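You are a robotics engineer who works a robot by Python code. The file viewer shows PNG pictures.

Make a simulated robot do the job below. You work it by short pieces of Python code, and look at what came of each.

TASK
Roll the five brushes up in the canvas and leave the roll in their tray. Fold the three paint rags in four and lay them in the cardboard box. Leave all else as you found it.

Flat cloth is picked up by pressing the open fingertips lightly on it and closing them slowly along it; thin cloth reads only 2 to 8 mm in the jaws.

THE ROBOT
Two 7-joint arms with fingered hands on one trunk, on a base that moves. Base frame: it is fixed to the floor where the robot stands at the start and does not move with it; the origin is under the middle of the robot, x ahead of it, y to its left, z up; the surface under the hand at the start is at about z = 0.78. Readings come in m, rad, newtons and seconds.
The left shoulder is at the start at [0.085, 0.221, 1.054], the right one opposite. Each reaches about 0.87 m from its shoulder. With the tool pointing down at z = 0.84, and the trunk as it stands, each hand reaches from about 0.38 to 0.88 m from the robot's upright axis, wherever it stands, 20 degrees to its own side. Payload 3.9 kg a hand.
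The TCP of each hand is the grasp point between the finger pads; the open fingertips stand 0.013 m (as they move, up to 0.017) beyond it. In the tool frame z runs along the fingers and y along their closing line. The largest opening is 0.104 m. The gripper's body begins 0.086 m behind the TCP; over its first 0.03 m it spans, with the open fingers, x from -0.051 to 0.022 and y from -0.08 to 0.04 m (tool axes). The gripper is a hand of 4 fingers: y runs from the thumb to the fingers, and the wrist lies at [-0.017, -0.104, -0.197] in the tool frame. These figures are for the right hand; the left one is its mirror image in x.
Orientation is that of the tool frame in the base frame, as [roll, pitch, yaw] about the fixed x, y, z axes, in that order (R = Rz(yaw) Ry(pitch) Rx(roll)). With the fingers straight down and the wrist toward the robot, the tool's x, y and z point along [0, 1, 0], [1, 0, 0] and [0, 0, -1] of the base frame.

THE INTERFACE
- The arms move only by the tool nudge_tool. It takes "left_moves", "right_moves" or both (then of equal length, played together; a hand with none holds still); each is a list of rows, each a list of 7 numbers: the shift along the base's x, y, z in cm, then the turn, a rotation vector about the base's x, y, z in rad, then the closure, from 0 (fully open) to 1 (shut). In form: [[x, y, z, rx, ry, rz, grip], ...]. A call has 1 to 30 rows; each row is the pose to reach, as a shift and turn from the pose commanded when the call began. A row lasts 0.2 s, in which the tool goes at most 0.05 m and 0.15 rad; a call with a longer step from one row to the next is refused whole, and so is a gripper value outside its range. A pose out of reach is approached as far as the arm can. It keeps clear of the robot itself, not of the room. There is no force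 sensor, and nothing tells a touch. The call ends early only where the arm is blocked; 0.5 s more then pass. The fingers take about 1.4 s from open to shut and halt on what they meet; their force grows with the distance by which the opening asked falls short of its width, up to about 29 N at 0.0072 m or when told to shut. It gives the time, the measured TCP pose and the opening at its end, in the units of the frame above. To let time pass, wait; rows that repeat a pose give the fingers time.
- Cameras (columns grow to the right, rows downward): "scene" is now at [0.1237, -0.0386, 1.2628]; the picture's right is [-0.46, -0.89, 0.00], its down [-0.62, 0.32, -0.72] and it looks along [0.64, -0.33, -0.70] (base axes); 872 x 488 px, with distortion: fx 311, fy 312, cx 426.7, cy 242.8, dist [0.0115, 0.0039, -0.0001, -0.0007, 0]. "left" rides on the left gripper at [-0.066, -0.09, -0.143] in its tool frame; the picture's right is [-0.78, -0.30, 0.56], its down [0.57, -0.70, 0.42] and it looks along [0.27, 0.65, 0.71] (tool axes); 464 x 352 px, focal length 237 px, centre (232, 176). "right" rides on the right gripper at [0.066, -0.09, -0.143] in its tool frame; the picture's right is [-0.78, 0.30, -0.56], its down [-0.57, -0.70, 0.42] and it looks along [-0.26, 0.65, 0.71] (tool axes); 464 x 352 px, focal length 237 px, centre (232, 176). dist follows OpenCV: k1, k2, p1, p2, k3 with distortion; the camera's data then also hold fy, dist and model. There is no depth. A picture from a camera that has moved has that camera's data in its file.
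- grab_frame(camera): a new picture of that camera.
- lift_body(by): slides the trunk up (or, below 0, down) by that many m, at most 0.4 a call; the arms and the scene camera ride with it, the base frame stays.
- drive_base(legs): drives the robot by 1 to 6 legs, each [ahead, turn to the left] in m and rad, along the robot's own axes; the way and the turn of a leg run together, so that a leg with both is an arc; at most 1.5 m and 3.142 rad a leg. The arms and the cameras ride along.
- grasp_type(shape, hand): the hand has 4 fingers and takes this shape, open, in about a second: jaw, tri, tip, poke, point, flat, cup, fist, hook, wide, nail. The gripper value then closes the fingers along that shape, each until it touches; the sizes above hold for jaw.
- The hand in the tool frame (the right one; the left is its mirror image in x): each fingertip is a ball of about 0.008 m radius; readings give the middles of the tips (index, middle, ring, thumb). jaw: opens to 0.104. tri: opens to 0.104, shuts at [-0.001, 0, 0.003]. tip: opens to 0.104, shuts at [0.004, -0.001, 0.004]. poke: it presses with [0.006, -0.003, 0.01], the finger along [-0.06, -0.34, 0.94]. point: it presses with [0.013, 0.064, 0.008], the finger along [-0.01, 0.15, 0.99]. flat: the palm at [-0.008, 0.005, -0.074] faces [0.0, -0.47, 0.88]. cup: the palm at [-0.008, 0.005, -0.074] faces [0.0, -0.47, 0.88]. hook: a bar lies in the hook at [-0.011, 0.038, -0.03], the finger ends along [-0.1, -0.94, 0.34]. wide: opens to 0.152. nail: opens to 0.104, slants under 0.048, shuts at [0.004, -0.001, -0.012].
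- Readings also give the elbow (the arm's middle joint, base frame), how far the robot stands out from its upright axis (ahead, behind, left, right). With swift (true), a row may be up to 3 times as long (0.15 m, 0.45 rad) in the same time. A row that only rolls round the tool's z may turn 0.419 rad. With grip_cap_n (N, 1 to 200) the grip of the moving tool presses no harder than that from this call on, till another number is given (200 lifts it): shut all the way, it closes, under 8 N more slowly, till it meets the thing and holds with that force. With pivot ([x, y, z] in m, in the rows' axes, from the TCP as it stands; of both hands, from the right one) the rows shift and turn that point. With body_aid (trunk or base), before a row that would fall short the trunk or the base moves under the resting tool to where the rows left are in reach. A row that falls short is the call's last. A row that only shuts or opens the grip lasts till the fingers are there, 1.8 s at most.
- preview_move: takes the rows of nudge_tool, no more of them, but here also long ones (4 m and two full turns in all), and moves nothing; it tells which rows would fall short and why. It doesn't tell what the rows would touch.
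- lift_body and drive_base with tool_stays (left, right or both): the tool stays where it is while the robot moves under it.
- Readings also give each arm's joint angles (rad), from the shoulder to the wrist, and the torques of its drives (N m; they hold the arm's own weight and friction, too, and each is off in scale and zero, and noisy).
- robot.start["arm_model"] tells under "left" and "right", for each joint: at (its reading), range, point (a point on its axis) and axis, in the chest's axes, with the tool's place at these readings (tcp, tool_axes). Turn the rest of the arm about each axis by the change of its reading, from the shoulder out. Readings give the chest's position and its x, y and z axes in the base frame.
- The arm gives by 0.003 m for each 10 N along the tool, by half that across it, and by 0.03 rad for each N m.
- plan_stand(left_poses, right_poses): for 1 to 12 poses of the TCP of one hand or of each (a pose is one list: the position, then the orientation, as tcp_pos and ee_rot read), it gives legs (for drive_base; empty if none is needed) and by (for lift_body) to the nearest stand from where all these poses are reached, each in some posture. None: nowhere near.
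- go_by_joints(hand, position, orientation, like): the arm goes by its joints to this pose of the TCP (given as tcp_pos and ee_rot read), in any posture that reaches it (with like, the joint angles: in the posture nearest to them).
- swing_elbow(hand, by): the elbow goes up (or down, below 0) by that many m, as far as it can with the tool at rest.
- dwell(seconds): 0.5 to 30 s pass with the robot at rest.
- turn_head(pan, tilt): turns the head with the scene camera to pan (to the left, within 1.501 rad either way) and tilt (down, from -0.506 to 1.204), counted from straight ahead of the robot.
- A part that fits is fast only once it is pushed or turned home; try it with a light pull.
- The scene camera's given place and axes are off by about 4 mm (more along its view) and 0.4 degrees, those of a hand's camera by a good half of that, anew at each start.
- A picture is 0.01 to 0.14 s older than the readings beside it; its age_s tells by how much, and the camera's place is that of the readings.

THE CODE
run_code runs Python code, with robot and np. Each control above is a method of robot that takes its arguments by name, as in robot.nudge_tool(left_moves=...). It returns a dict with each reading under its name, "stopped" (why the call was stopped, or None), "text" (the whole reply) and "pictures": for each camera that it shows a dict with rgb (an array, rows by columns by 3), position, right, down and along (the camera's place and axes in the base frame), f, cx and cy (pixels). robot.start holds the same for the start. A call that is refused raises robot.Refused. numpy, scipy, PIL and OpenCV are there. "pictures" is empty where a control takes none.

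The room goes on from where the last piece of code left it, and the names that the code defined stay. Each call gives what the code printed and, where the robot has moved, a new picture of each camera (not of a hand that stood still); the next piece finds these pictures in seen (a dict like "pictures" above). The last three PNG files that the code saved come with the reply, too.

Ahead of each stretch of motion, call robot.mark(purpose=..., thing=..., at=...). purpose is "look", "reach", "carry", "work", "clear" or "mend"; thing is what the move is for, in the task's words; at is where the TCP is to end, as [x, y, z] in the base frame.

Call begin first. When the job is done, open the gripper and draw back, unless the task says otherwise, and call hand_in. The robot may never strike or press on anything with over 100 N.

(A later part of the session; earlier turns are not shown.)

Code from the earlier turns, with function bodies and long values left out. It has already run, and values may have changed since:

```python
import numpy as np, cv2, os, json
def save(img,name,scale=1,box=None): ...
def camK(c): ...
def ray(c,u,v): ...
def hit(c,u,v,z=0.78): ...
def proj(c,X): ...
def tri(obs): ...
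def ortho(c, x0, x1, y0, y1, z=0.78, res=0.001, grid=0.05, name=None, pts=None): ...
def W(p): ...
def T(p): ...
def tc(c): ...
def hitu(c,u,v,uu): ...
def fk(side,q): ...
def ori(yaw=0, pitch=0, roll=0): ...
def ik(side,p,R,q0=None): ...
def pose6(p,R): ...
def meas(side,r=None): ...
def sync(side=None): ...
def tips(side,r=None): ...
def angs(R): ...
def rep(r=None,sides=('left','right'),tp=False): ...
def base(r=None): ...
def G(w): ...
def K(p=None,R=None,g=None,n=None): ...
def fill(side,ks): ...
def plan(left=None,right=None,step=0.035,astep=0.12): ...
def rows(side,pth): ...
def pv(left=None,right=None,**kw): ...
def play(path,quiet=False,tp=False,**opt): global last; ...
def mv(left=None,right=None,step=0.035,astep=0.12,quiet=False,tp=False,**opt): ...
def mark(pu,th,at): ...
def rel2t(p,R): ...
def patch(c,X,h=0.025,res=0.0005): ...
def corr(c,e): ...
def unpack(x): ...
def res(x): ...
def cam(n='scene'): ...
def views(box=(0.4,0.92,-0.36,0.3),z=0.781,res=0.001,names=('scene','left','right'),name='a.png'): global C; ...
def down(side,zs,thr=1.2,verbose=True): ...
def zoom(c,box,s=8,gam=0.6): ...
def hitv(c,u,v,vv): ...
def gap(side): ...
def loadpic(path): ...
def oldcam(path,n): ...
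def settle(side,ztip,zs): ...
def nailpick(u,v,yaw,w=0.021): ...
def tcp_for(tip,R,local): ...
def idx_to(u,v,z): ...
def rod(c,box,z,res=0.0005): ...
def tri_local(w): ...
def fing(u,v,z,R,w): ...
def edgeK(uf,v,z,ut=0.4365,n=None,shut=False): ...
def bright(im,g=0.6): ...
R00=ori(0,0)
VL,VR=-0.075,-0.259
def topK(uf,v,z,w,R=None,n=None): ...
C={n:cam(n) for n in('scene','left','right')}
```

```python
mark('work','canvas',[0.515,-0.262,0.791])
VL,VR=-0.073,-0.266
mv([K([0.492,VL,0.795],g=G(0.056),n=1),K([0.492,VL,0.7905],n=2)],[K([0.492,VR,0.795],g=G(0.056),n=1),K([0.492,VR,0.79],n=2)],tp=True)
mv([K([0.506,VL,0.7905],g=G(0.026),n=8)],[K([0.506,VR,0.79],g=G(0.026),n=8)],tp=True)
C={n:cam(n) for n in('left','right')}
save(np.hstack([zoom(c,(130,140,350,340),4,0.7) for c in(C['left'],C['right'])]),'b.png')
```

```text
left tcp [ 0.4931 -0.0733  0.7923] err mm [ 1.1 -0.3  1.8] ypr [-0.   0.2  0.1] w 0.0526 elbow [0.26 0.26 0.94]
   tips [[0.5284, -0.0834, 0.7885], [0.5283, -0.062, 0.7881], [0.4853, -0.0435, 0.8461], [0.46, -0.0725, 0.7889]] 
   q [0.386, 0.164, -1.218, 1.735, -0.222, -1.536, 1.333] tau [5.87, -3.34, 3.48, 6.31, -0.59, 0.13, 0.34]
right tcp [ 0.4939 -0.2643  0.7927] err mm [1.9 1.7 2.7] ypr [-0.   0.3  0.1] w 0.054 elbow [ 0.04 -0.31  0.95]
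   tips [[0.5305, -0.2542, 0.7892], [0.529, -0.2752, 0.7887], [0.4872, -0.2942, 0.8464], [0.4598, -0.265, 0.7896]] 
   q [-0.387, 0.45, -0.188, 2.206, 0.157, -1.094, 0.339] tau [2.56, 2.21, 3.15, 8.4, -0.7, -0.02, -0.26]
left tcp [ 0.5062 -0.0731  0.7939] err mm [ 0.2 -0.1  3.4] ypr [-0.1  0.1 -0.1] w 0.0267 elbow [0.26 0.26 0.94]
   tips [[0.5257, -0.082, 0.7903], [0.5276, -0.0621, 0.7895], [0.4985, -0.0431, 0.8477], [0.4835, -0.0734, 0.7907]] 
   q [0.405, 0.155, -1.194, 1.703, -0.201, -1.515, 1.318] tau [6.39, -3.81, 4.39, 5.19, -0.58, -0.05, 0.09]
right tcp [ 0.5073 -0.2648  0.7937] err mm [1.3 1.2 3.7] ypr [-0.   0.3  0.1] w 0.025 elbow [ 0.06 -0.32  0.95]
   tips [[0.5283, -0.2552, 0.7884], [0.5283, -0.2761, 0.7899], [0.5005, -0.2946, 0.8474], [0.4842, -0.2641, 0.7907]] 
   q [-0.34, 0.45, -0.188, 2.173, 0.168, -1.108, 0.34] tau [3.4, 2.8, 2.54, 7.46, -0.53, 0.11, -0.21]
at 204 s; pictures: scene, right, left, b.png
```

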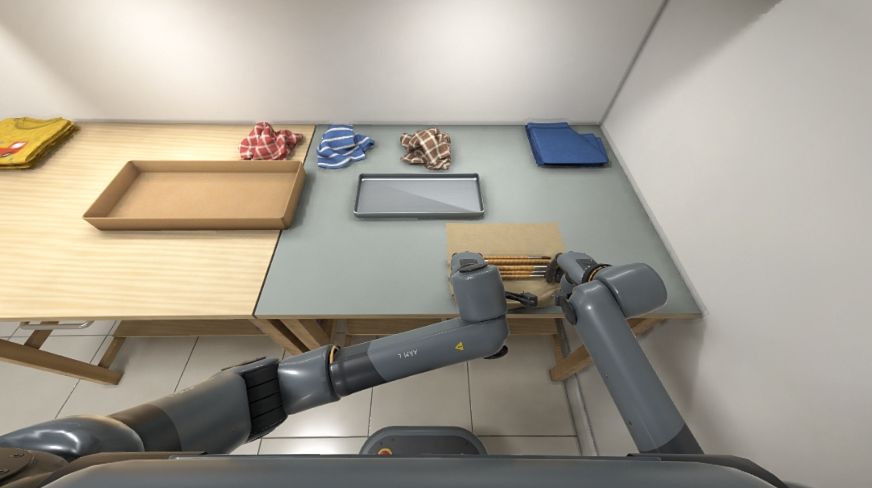

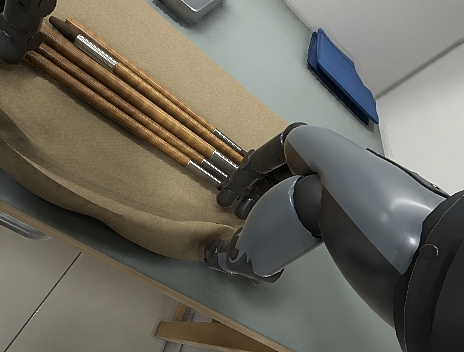

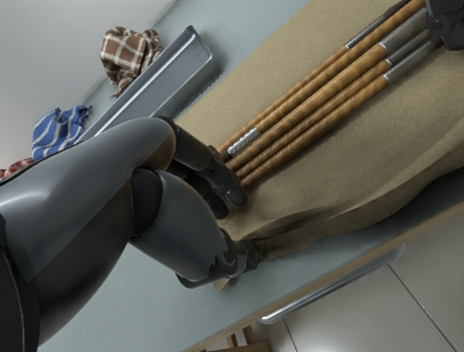

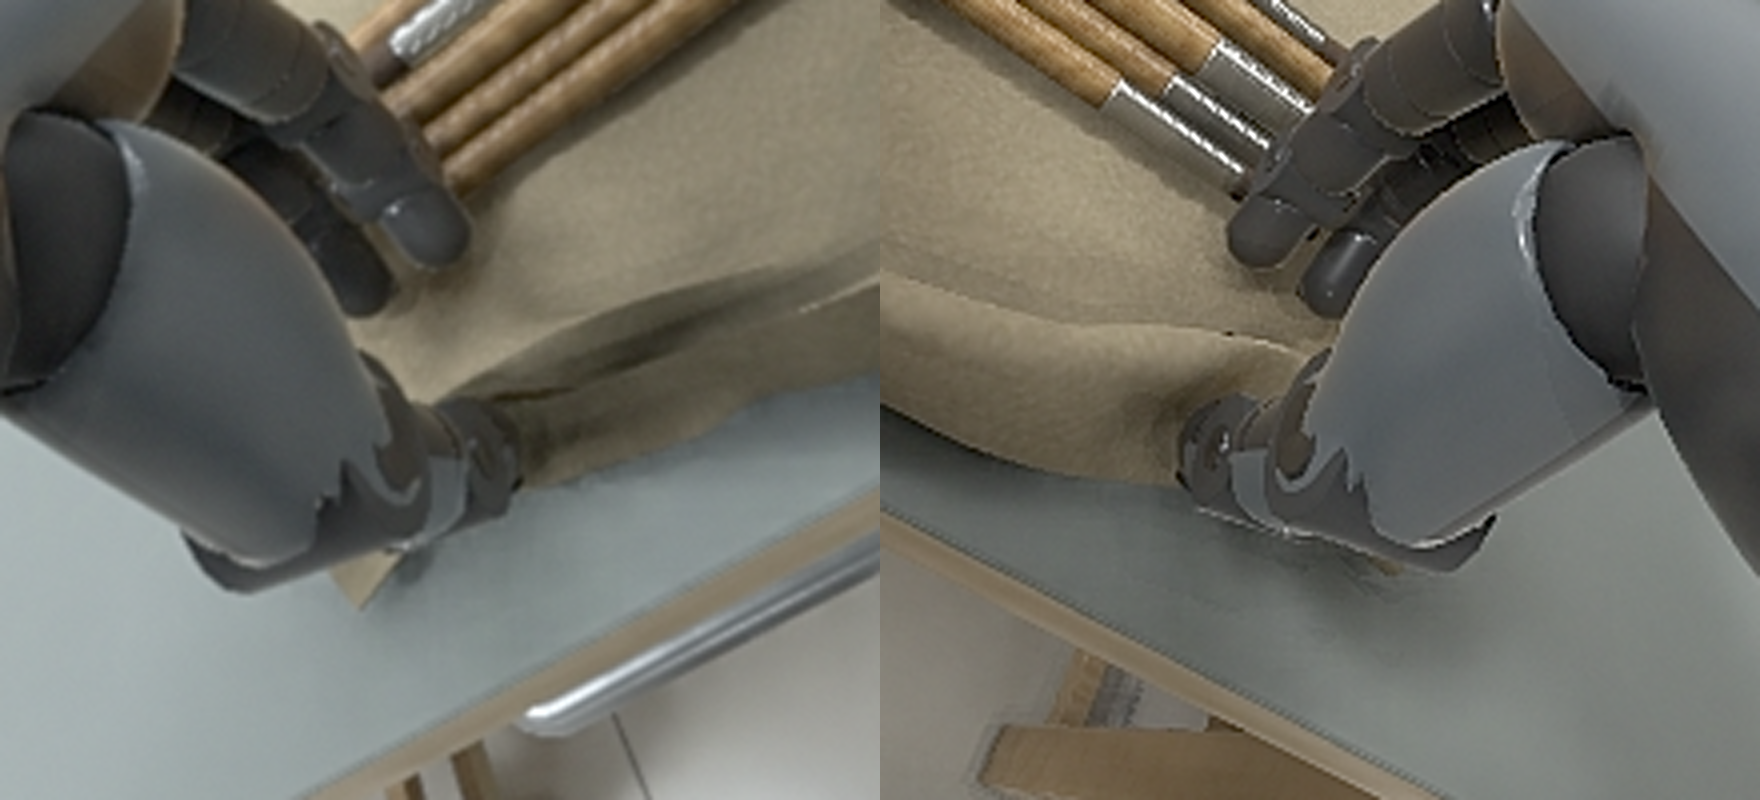

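```python
mv([K([0.519,VL,0.7915],g=1.0,n=8),K(n=3)],[K([0.519,VR,0.7912],g=1.0,n=8),K(n=3)],tp=True)
print(gap('left'),gap('right'))
Ca={n:cam(n) for n in('left','right')}
mv([K([0.524,VL+0.001,0.812],n=4)],[K([0.524,VR-0.001,0.812],n=4)],tp=True)
print(gap('left'),gap('right'))
C={n:cam(n) for n in('scene','left','right')}
save(np.vstack([np.hstack([zoom(c,(130,160,350,320),3.5,0.7) for c in(D['left'],D['right'])]) for D in(Ca,C)]),'b.png')
```

```text
left tcp [ 0.518  -0.0738  0.7931] err mm [-1.  -0.8  1.6] ypr [-0.1  0.  -0.1] w 0.0016 elbow [0.27 0.25 0.95]
   tips [[0.527, -0.0819, 0.7889], [0.5218, -0.063, 0.791], [0.5124, -0.0439, 0.8573], [0.5153, -0.0754, 0.7931]] 
   q [0.422, 0.152, -1.171, 1.679, -0.183, -1.496, 1.306] tau [7.0, -3.24, 4.61, 5.87, -0.87, 0.04, 0.15]
right tcp [ 0.5211 -0.2659  0.7929] err mm [2.1 0.1 1.7] ypr [-0.   0.3  0.2] w 0.0021 elbow [ 0.07 -0.32  0.95]
   tips [[0.5305, -0.2589, 0.7899], [0.526, -0.2777, 0.7909], [0.516, -0.2962, 0.8571], [0.5184, -0.2648, 0.7929]] 
   q [-0.298, 0.45, -0.188, 2.14, 0.178, -1.114, 0.34] tau [5.56, 2.68, 3.92, 9.78, -1.04, 0.67, -0.12]
[-0.0043 -0.0095 -0.0189] [-0.0039 -0.0084 -0.018 ]
left tcp [ 0.5243 -0.0712  0.812 ] err mm [0.3 0.8 0. ] ypr [-0.   0.   0.1] w 0.0 elbow [0.27 0.25 0.95]
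   tips [[0.5321, -0.0787, 0.8077], [0.5281, -0.0604, 0.8099], [0.5187, -0.0415, 0.8763], [0.5207, -0.073, 0.8109]] 
   q [0.44, 0.143, -1.143, 1.71, -0.166, -1.538, 1.272] tau [8.68, -5.24, 4.79, 6.91, -1.28, 0.35, 0.22]
right tcp [ 0.526  -0.265   0.8119] err mm [ 2.   2.  -0.1] ypr [-0.   0.2  0.1] w 0.0006 elbow [ 0.08 -0.32  0.95]
   tips [[0.5363, -0.2578, 0.8064], [0.5309, -0.2768, 0.8099], [0.521, -0.2951, 0.8762], [0.5233, -0.2639, 0.8119]] 
   q [-0.271, 0.463, -0.175, 2.173, 0.199, -1.173, 0.346] tau [5.67, 2.59, 4.33, 11.3, -1.17, 0.74, -0.1]
[-0.0046 -0.0086 -0.018 ] [-0.003  -0.0084 -0.018 ]
at 208 s; pictures: scene, right, left, b.png
```

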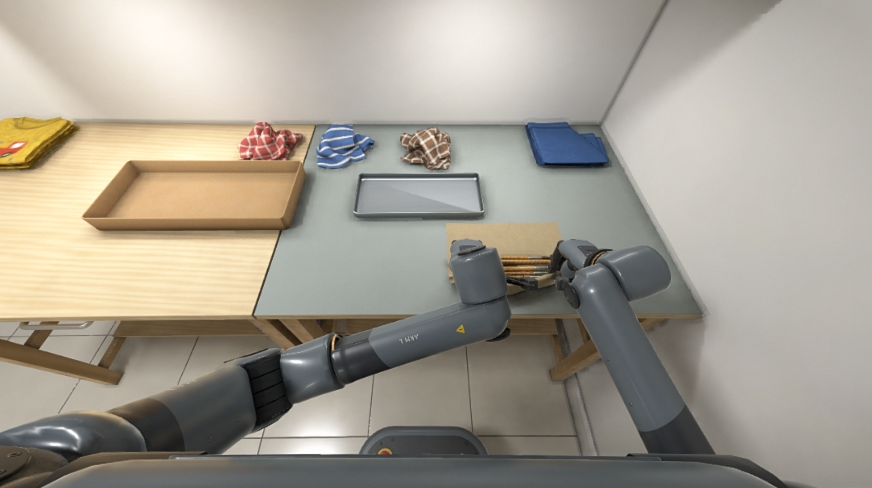

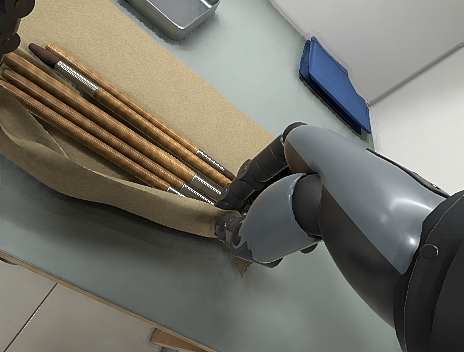

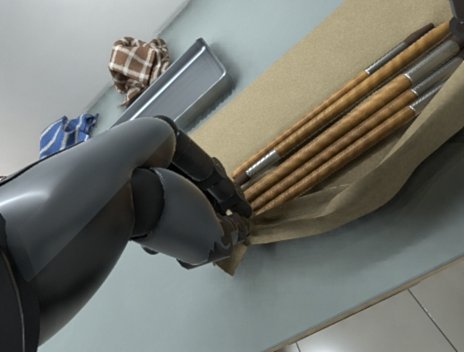

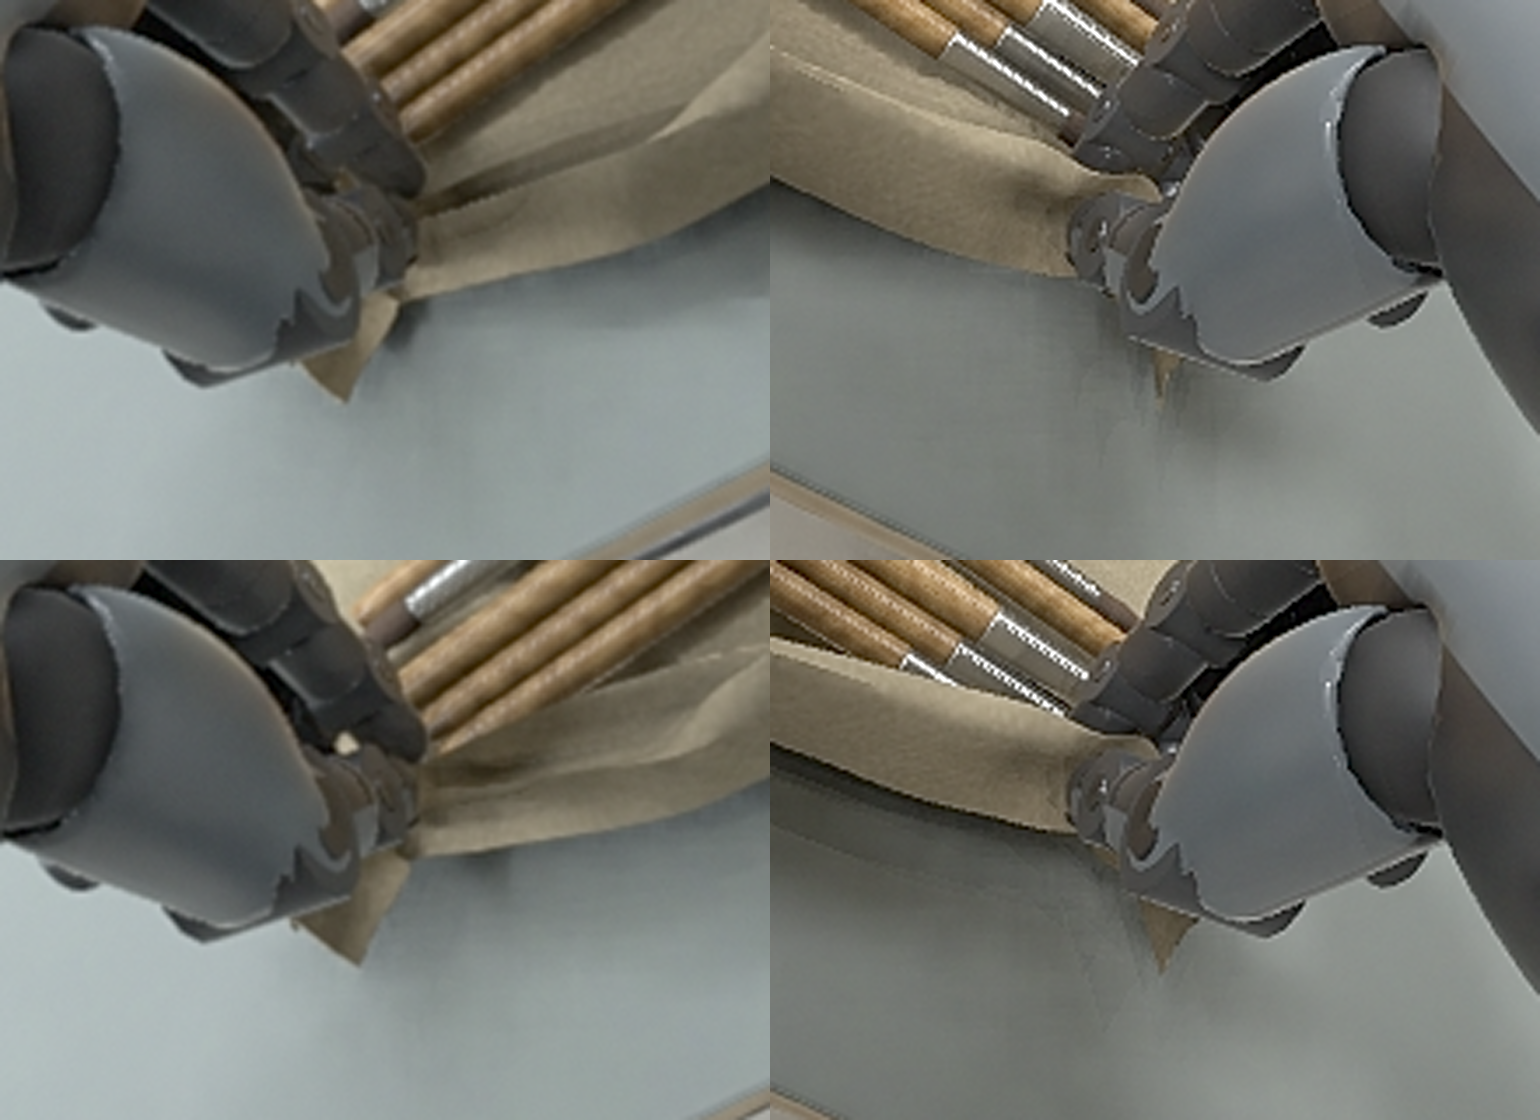

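```python
mark('work','canvas',[0.494,-0.266,0.791])
mv([K([0.510,VL,0.801],n=3),K([0.494,VL,0.797],n=4),K([0.494,VL,0.7912],n=2)],[K([0.509,VR,0.801],n=3),K([0.492,VR,0.797],n=4),K([0.492,VR,0.791],n=2)],quiet=True)
mv([K([0.476,VL,0.7905],g=G(0.036),n=10),K(n=2)],[K([0.474,VR,0.7902],g=G(0.036),n=10),K(n=2)],tp=True)
C={n:cam(n) for n in('scene','left','right')}
save(np.hstack([ortho(C[n],0.40,0.72,-0.35,0.0,z=0.784,res=0.0006,grid=0.02) for n in('scene','left','right')]),'a.png')
```

```text
left tcp [ 0.4768 -0.0723  0.7928] err mm [0.8 0.7 2.3] ypr [-0.1  0.5  0.1] w 0.0366 elbow [0.25 0.26 0.94]
   tips [[0.5036, -0.0815, 0.7887], [0.5023, -0.0618, 0.7888], [0.4688, -0.0421, 0.8474], [0.4495, -0.0716, 0.7894]] 
   q [0.354, 0.173, -1.241, 1.768, -0.257, -1.552, 1.344] tau [4.68, -3.28, 2.43, 5.58, -0.1, 0.32, 0.26]
right tcp [ 0.4747 -0.2668  0.7936] err mm [ 0.7 -0.8  3.4] ypr [-0.3  0.7  0.1] w 0.0365 elbow [ 0.03 -0.31  0.96]
   tips [[0.5021, -0.2575, 0.7896], [0.5013, -0.2785, 0.7897], [0.4668, -0.2973, 0.8477], [0.4473, -0.2662, 0.7908]] 
   q [-0.457, 0.447, -0.187, 2.251, 0.14, -1.07, 0.333] tau [2.18, 1.72, 2.29, 8.79, -0.5, 0.33, -0.15]
at 213 s; pictures: scene, right, left, a.png
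```

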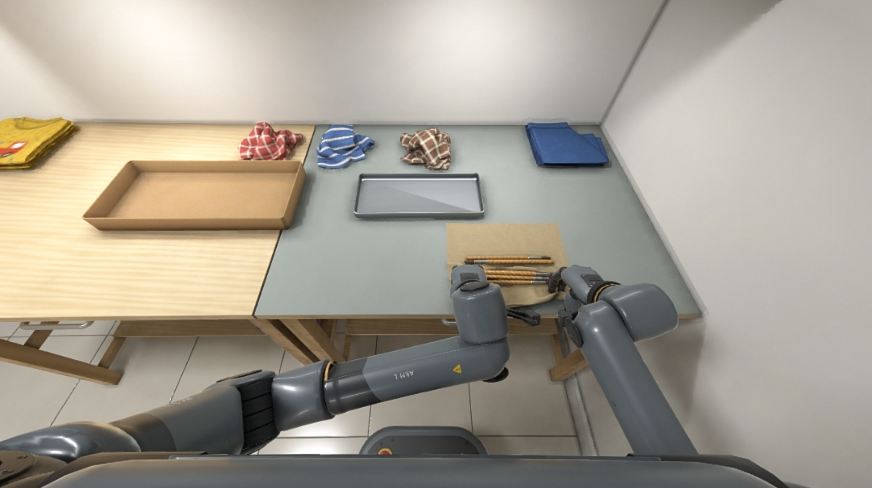

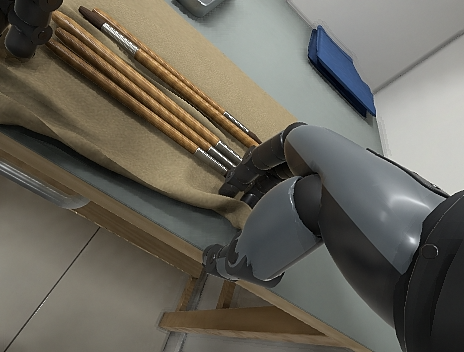

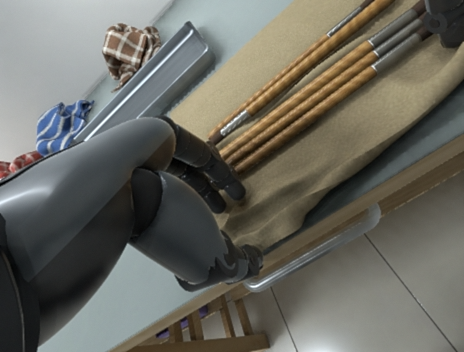

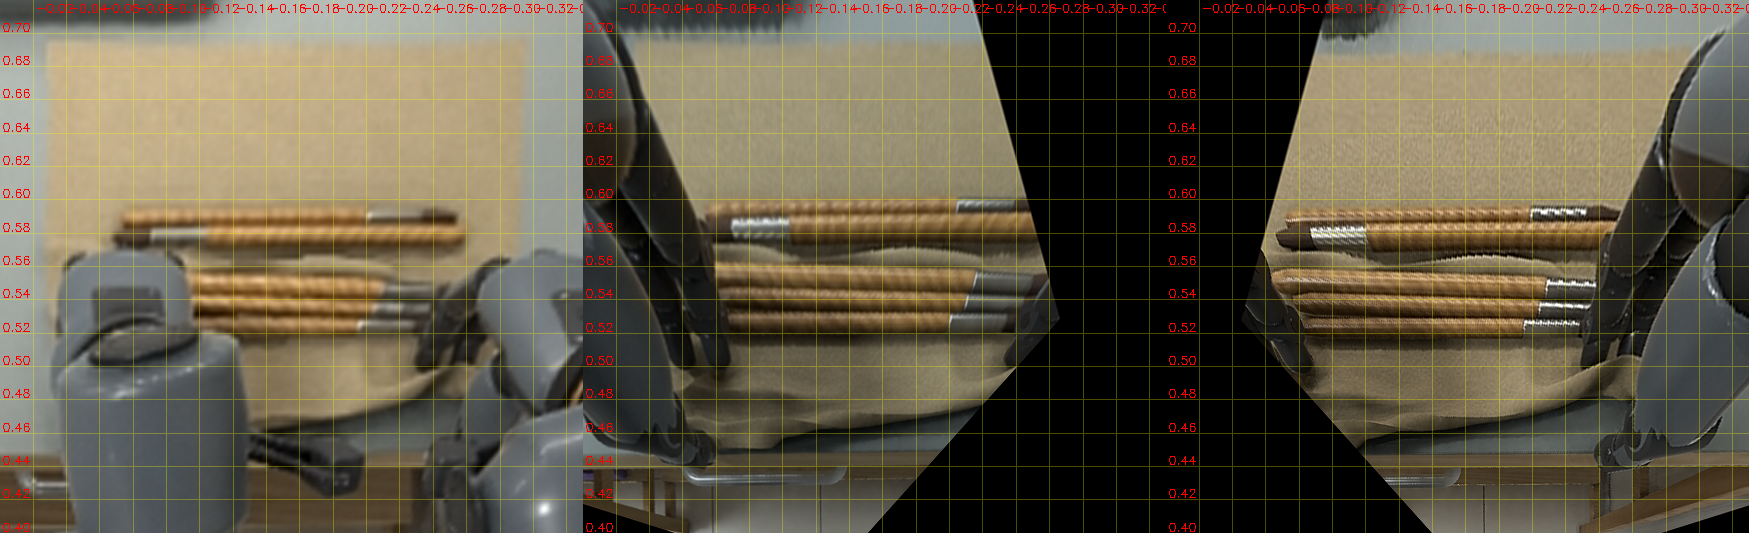

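```python
VL,VR=-0.075,-0.262
mv([K([0.474,VL,0.822],n=2),edgeK(0.472,VL,0.82,n=5)],[K([0.472,-0.266,0.825],n=2),edgeK(0.475,VR,0.822,ut=0.4345,n=5)],quiet=True)
C={n:cam(n) for n in('scene','left','right')}
save(np.vstack([bright(ortho(C[n],0.41,0.60,-0.35,0.0,z=0.781,res=0.0004,grid=0.02),0.7) for n in('scene','right')]),'a.png')
save(np.hstack([zoom(C['left'],(170,30,464,330),3,0.6),zoom(C['right'],(0,30,294,330),3,0.6)]),'b.png')
```

```text
at 215 s; pictures: scene, right, left, a.png, b.png
```

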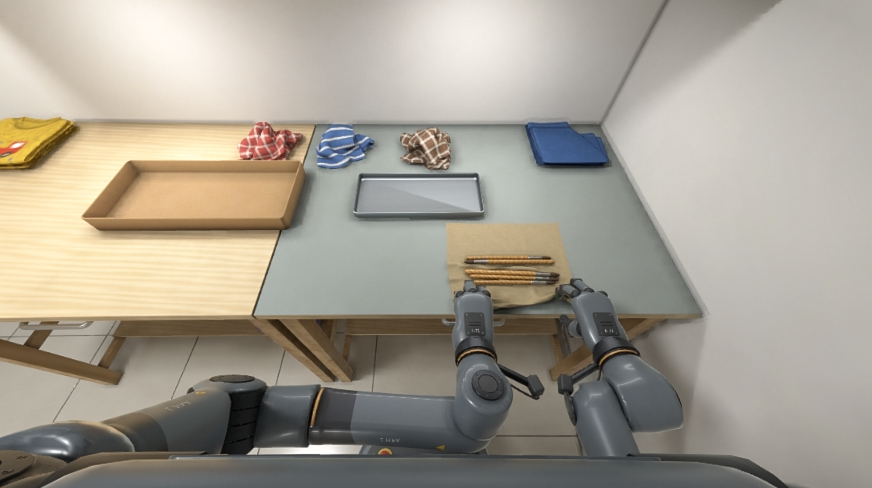

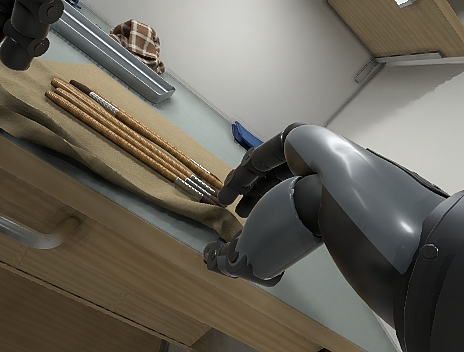

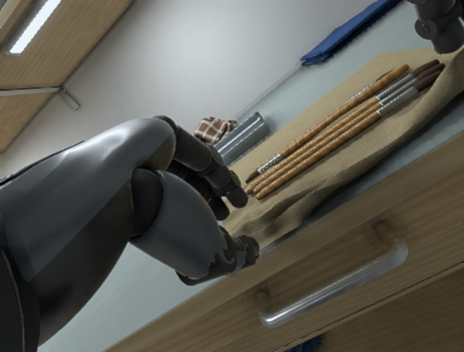

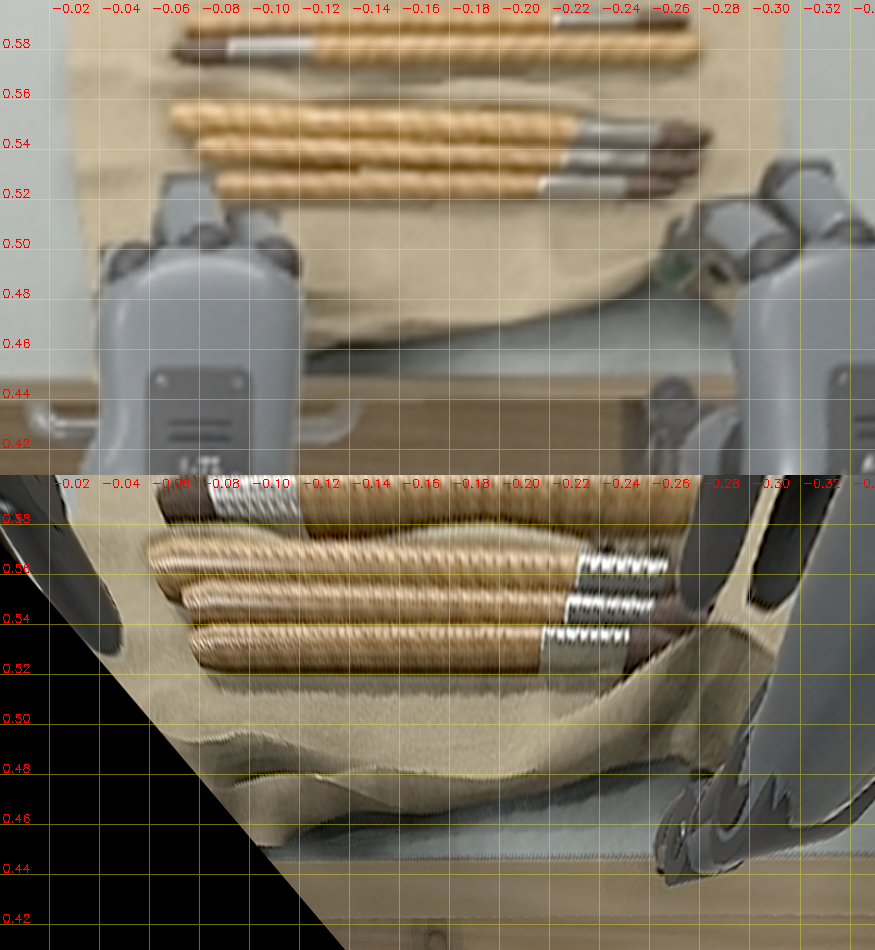

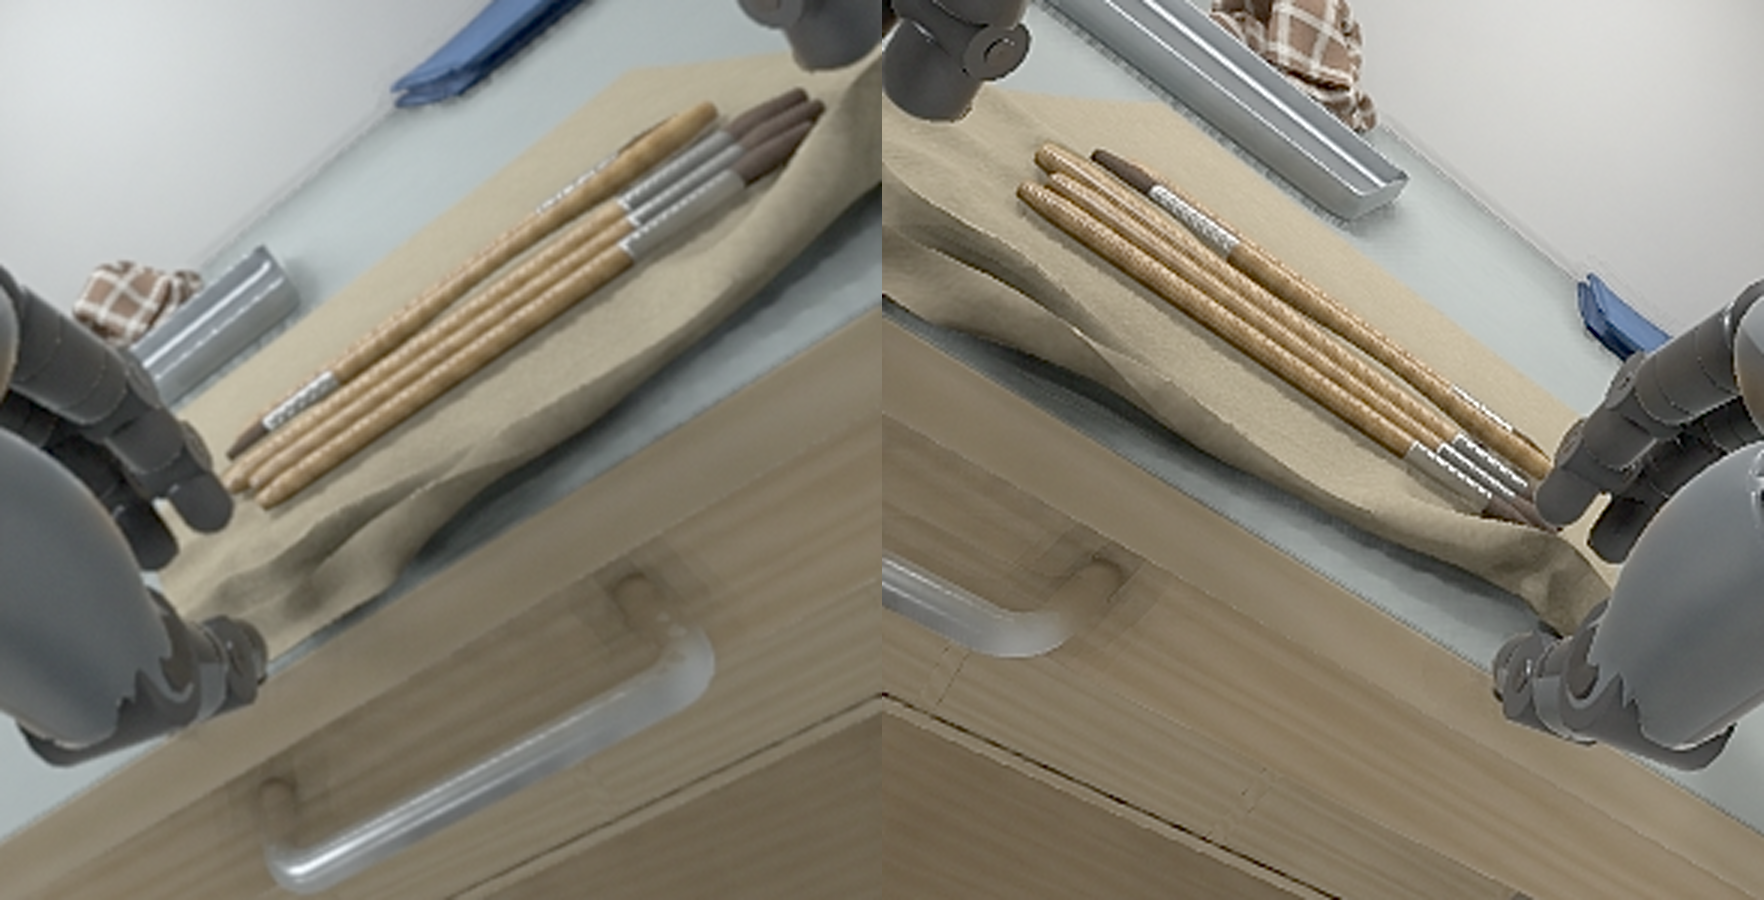

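```python
VL,VR=-0.073,-0.266
mv([edgeK(0.466,VL,0.805,ut=0.4345,n=2),edgeK(0.470,VL,0.7865,ut=0.4355,n=3),edgeK(0.454,VL,0.7865,ut=0.430,n=9),K(n=1)],
   [edgeK(0.479,VR,0.808,ut=0.432,n=2),edgeK(0.488,VR,0.7865,ut=0.432,n=3),edgeK(0.456,VR,0.7862,ut=0.428,n=9),K(n=1)],tp=True)
C={n:cam(n) for n in('scene','left','right')}
save(np.vstack([bright(ortho(C[n],0.41,0.60,-0.35,0.0,z=0.781,res=0.0004,grid=0.02),0.7) for n in('scene','right')]),'a.png')
save(np.hstack([zoom(C['left'],(170,30,464,330),3,0.6),zoom(C['right'],(0,30,294,330),3,0.6)]),'b.png')
```

```text
left tcp [ 0.44   -0.0737  0.7858] err mm [-0.  -0.7  2.8] ypr [-0.  30.3 -0.1] w 0.0108 elbow [0.23 0.29 0.93]
   tips [[0.453, -0.082, 0.7883], [0.4528, -0.0627, 0.7903], [0.4067, -0.0435, 0.83], [0.434, -0.0755, 0.7819]] 
   q [0.325, 0.246, -1.567, 1.644, -0.857, -1.538, 1.749] tau [3.17, -3.61, 2.7, 5.7, -0.3, 0.1, 0.2]
right tcp [ 0.4409 -0.2649  0.7854] err mm [0.9 1.1 3.8] ypr [ 0.  30.2 -0.1] w 0.0181 elbow [-0.08 -0.23  1.  ]
   tips [[0.4551, -0.2578, 0.7903], [0.4572, -0.2755, 0.7901], [0.4073, -0.2944, 0.8295], [0.4323, -0.2639, 0.78]] 
   q [-0.836, 0.215, -0.185, 2.168, -0.099, -0.159, 0.22] tau [-1.9, -0.04, 1.69, 9.48, -0.76, 0.35, -0.04]
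at 219 s; pictures: scene, right, left, a.png, b.png
```

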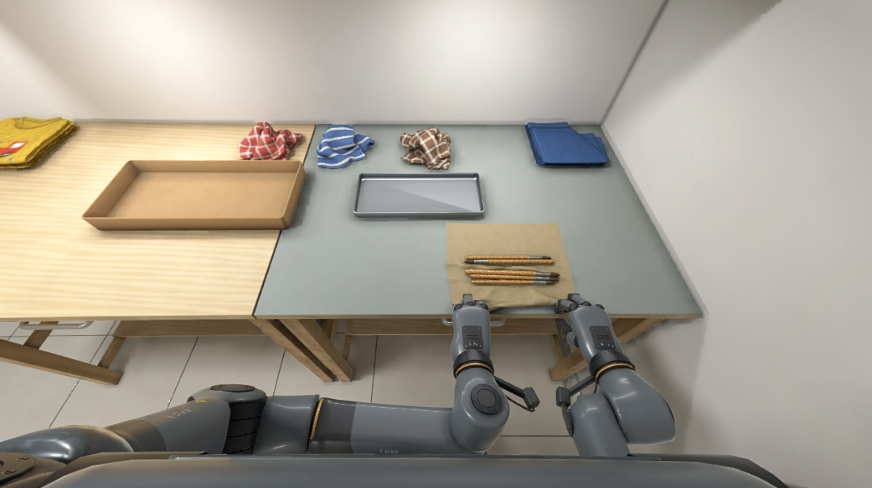

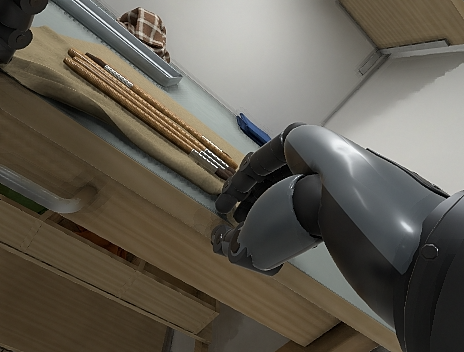

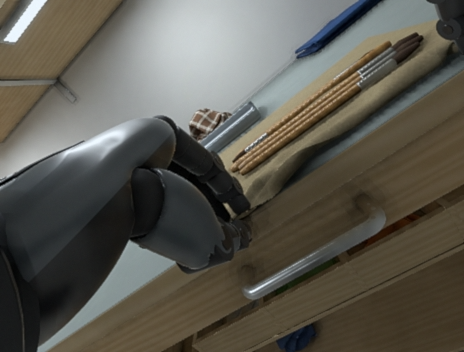

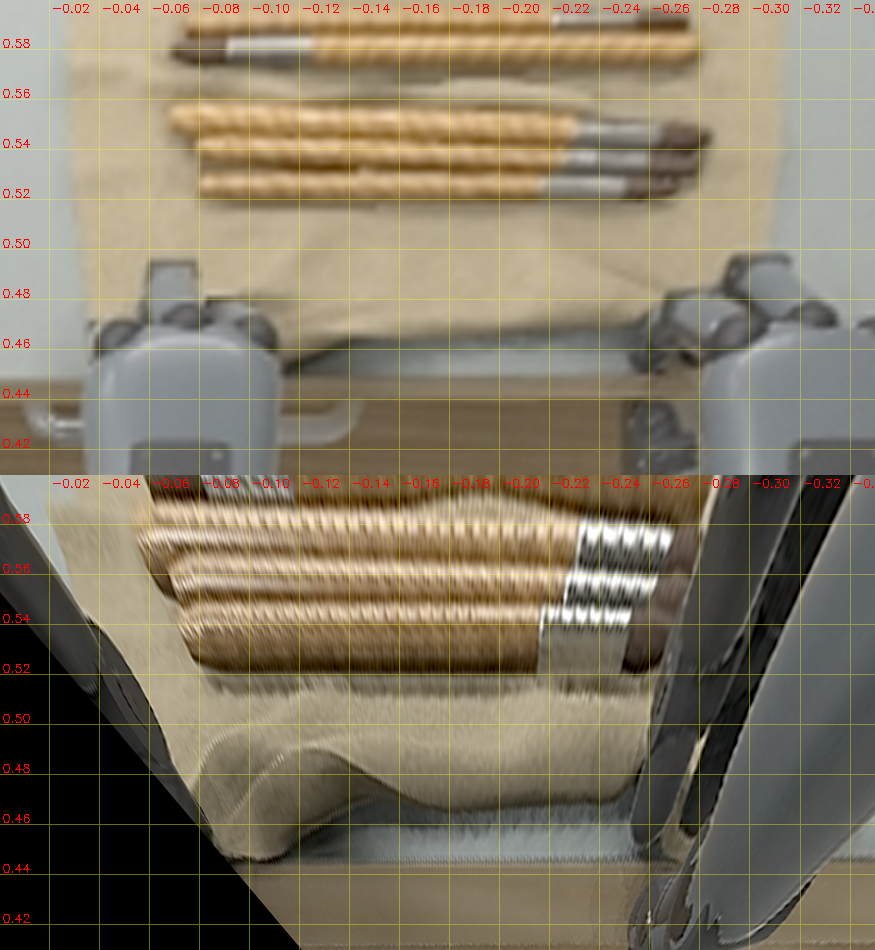

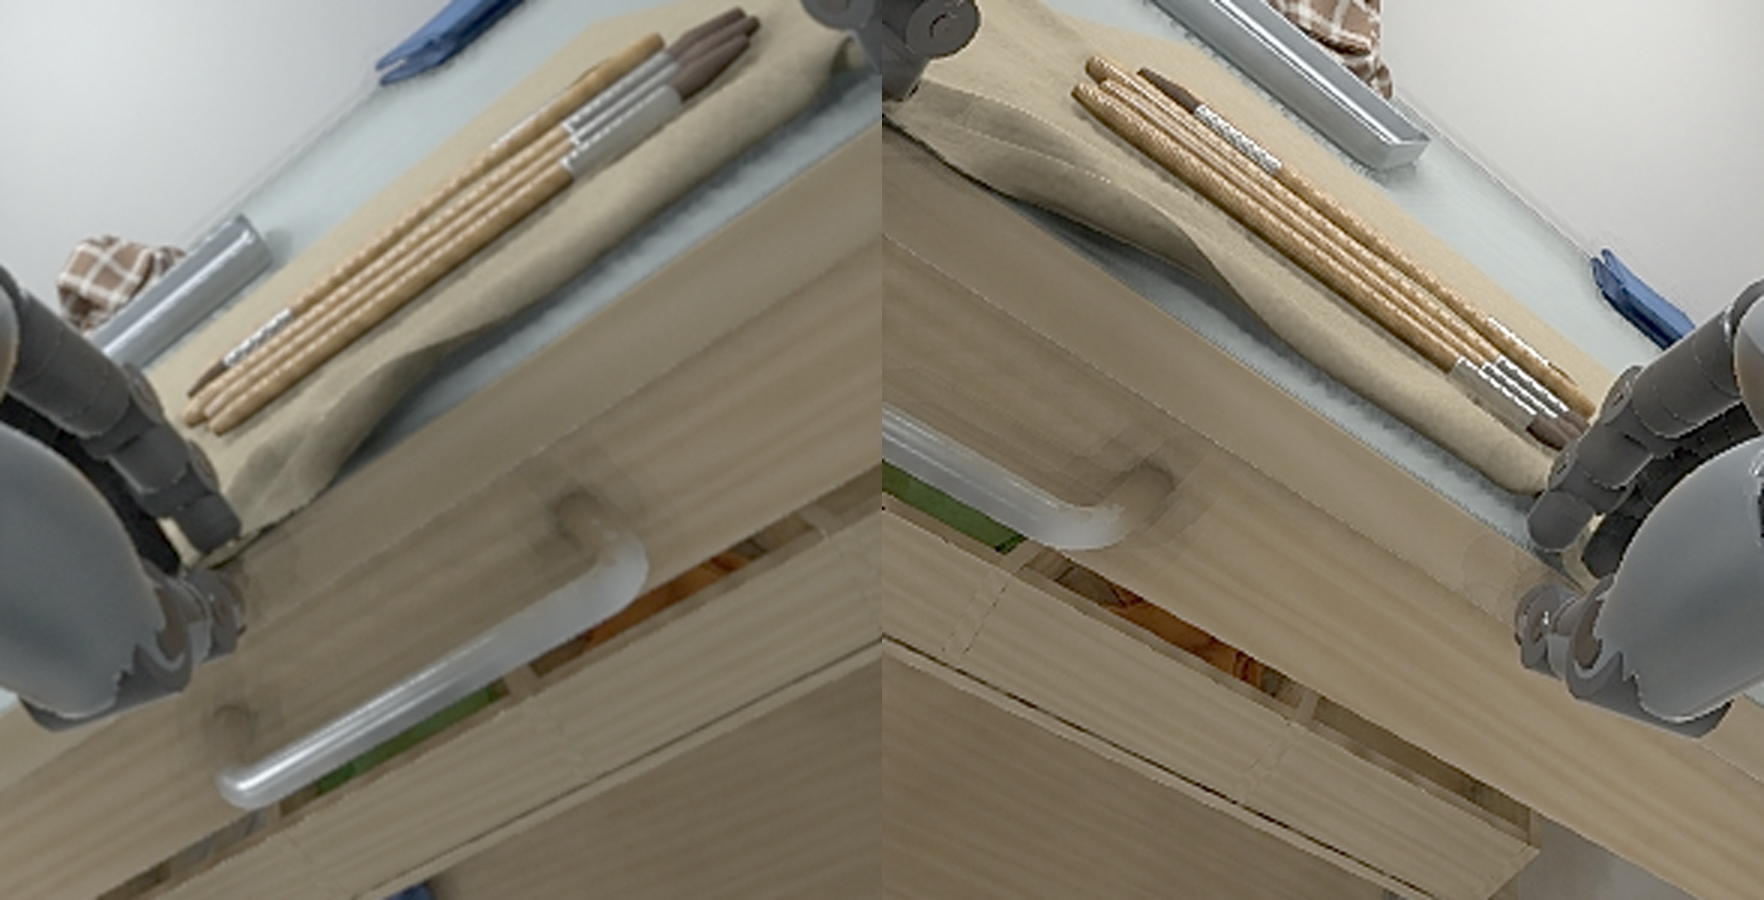

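```python
mark('mend','canvas',[0.519,-0.266,0.791])
VL,VR=-0.075,-0.259
mv([edgeK(0.458,-0.073,0.812,ut=0.428,n=2),topK(0.50,VL,0.815,0.055,n=5),topK(0.506,VL,0.7945,0.058,n=2),topK(0.531,VL,0.7935,0.06,n=6)],
   [edgeK(0.458,-0.266,0.812,ut=0.426,n=2),topK(0.50,VR,0.815,0.055,n=5),topK(0.506,VR,0.7945,0.058,n=2),topK(0.531,VR,0.7935,0.06,n=6)],quiet=True)
VL,VR=-0.073,-0.266
mv([K([0.490,VL,0.795],g=G(0.058),n=1),K([0.490,VL,0.7908],n=2),K([0.504,VL,0.791],g=G(0.03),n=8),K([0.519,VL,0.7915],g=1.0,n=9),K(n=3)],
   [K([0.490,VR,0.795],g=G(0.056),n=1),K([0.490,VR,0.7905],n=2),K([0.504,VR,0.7906],g=G(0.029),n=8),K([0.518,VR,0.7912],g=1.0,n=9),K(n=3)],tp=True)
mark('work','canvas',[0.50,-0.266,0.80])
mv([K([0.515,VL+0.001,0.803],n=2),K([0.495,VL+0.002,0.806],n=5)],[K([0.514,VR-0.001,0.803],n=2),K([0.493,VR-0.002,0.806],n=5)],tp=True)
C={n:cam(n) for n in('scene','left','right')}
save(np.hstack([ortho(C[n],0.42,0.72,-0.35,0.0,z=0.786,res=0.0007,grid=0.02) for n in('scene','left','right')]),'a.png')
```

```text
left tcp [ 0.5182 -0.0745  0.7922] err mm [-0.8 -1.5  0.7] ypr [-0.1  0.1 -0.2] w 0.0045 elbow [0.27 0.25 0.95]
   tips [[0.5291, -0.0826, 0.788], [0.5254, -0.0636, 0.7903], [0.5129, -0.0446, 0.8561], [0.5164, -0.0759, 0.7918]] 
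   q [0.422, 0.148, -1.171, 1.674, -0.185, -1.492, 1.306] tau [7.49, -4.24, 4.68, 5.95, -1.09, 0.33, 0.3]
right tcp [ 0.5179 -0.2666  0.7937] err mm [-0.1 -0.6  2.5] ypr [-0.3  0.1  0.2] w 0.0037 elbow [ 0.07 -0.32  0.95]
   tips [[0.5284, -0.2582, 0.7897], [0.5252, -0.2772, 0.7913], [0.5146, -0.2965, 0.8577], [0.516, -0.2649, 0.7947]] 
   q [-0.302, 0.461, -0.195, 2.142, 0.178, -1.112, 0.354] tau [5.56, 2.76, 3.9, 10.24, -1.03, 0.66, -0.13]
left tcp [ 0.4955 -0.0714  0.8063] err mm [ 0.5 -0.4  0.3] ypr [-0.1  0.1 -0.2] w 0.0045 elbow [0.26 0.26 0.94]
   tips [[0.5064, -0.0794, 0.8021], [0.5028, -0.0604, 0.8044], [0.4902, -0.0415, 0.8702], [0.4937, -0.0728, 0.8059]] 
   q [0.382, 0.161, -1.192, 1.763, -0.218, -1.557, 1.302] tau [8.77, -5.13, 4.93, 6.79, -1.05, 0.18, 0.18]
right tcp [ 0.4939 -0.2688  0.8072] err mm [ 0.9 -0.8  1.2] ypr [-0.3  0.1  0.2] w 0.0021 elbow [ 0.04 -0.32  0.95]
   tips [[0.5044, -0.2605, 0.8032], [0.5012, -0.2795, 0.8048], [0.4906, -0.2987, 0.8712], [0.492, -0.2671, 0.8082]] 
   q [-0.384, 0.475, -0.173, 2.243, 0.185, -1.133, 0.349] tau [5.23, 3.36, 4.17, 11.3, -1.14, 0.56, -0.1]
at 229 s; pictures: scene, right, left, a.png
```

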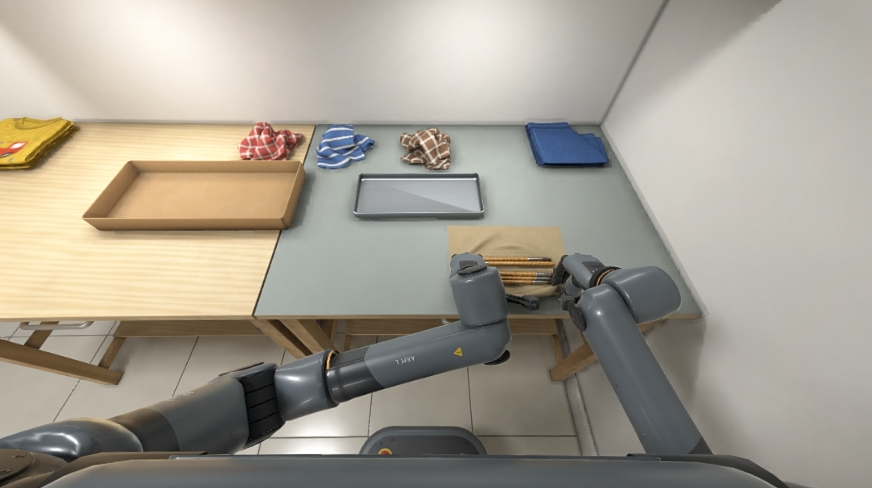

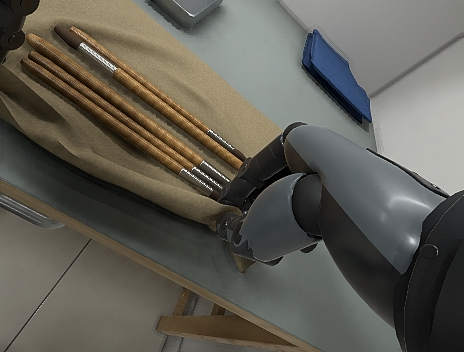

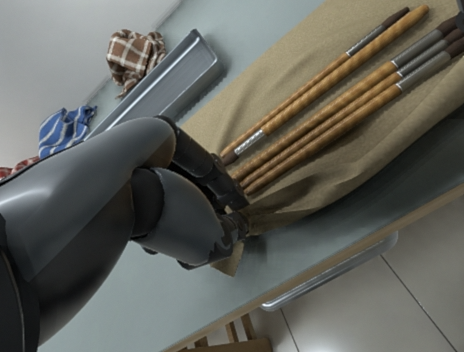

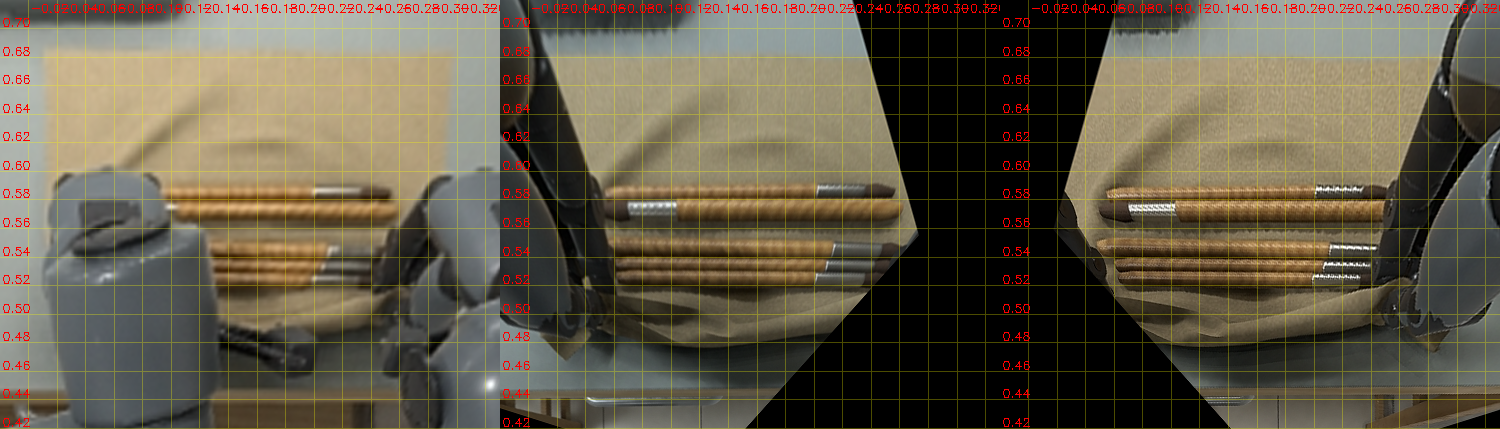

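```python
VL,VR=-0.071,-0.268
mark('work','canvas',[0.565,-0.268,0.812])
mv([K([0.515,VL,0.818],ori(0,-8),n=3),K([0.54,VL,0.822],ori(0,-18),n=4),K([0.565,VL,0.816],ori(0,-28),n=4)],
   [K([0.514,VR,0.818],ori(0,-8),n=3),K([0.539,VR,0.822],ori(0,-18),n=4),K([0.564,VR,0.816],ori(0,-28),n=4)],tp=True)
C={n:cam(n) for n in('scene','left','right')}
save(np.hstack([ortho(C[n],0.46,0.72,-0.35,0.0,z=0.79,res=0.0007,grid=0.02) for n in('left','right')]),'a.png')
```

```text
left tcp [ 0.5656 -0.0711  0.8159] err mm [ 0.6 -0.1 -0.1] ypr [ -0.2 -28.1  -0.2] w 0.0041 elbow [0.36 0.23 1.02]
   tips [[0.5732, -0.0791, 0.8071], [0.5711, -0.0601, 0.8108], [0.5911, -0.0412, 0.8748], [0.5638, -0.0725, 0.8164]] 
   q [0.815, 0.143, -1.016, 1.419, 0.623, -1.607, 1.178] tau [13.07, -1.14, 7.42, 6.17, -0.84, 0.27, 0.2]
right tcp [ 0.5641 -0.2681  0.8158] err mm [ 0.1 -0.1 -0.2] ypr [  0.2 -27.6   0.1] w 0.0016 elbow [ 0.22 -0.33  0.97]
   tips [[0.5714, -0.2596, 0.8074], [0.5693, -0.2796, 0.8105], [0.5912, -0.2977, 0.874], [0.5634, -0.2672, 0.8163]] 
   q [0.209, 0.522, -0.211, 1.798, 0.522, -1.702, 0.354] tau [11.61, 5.42, 5.73, 10.51, -1.08, 0.39, -0.12]
at 232 s; pictures: scene, right, left, a.png
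```

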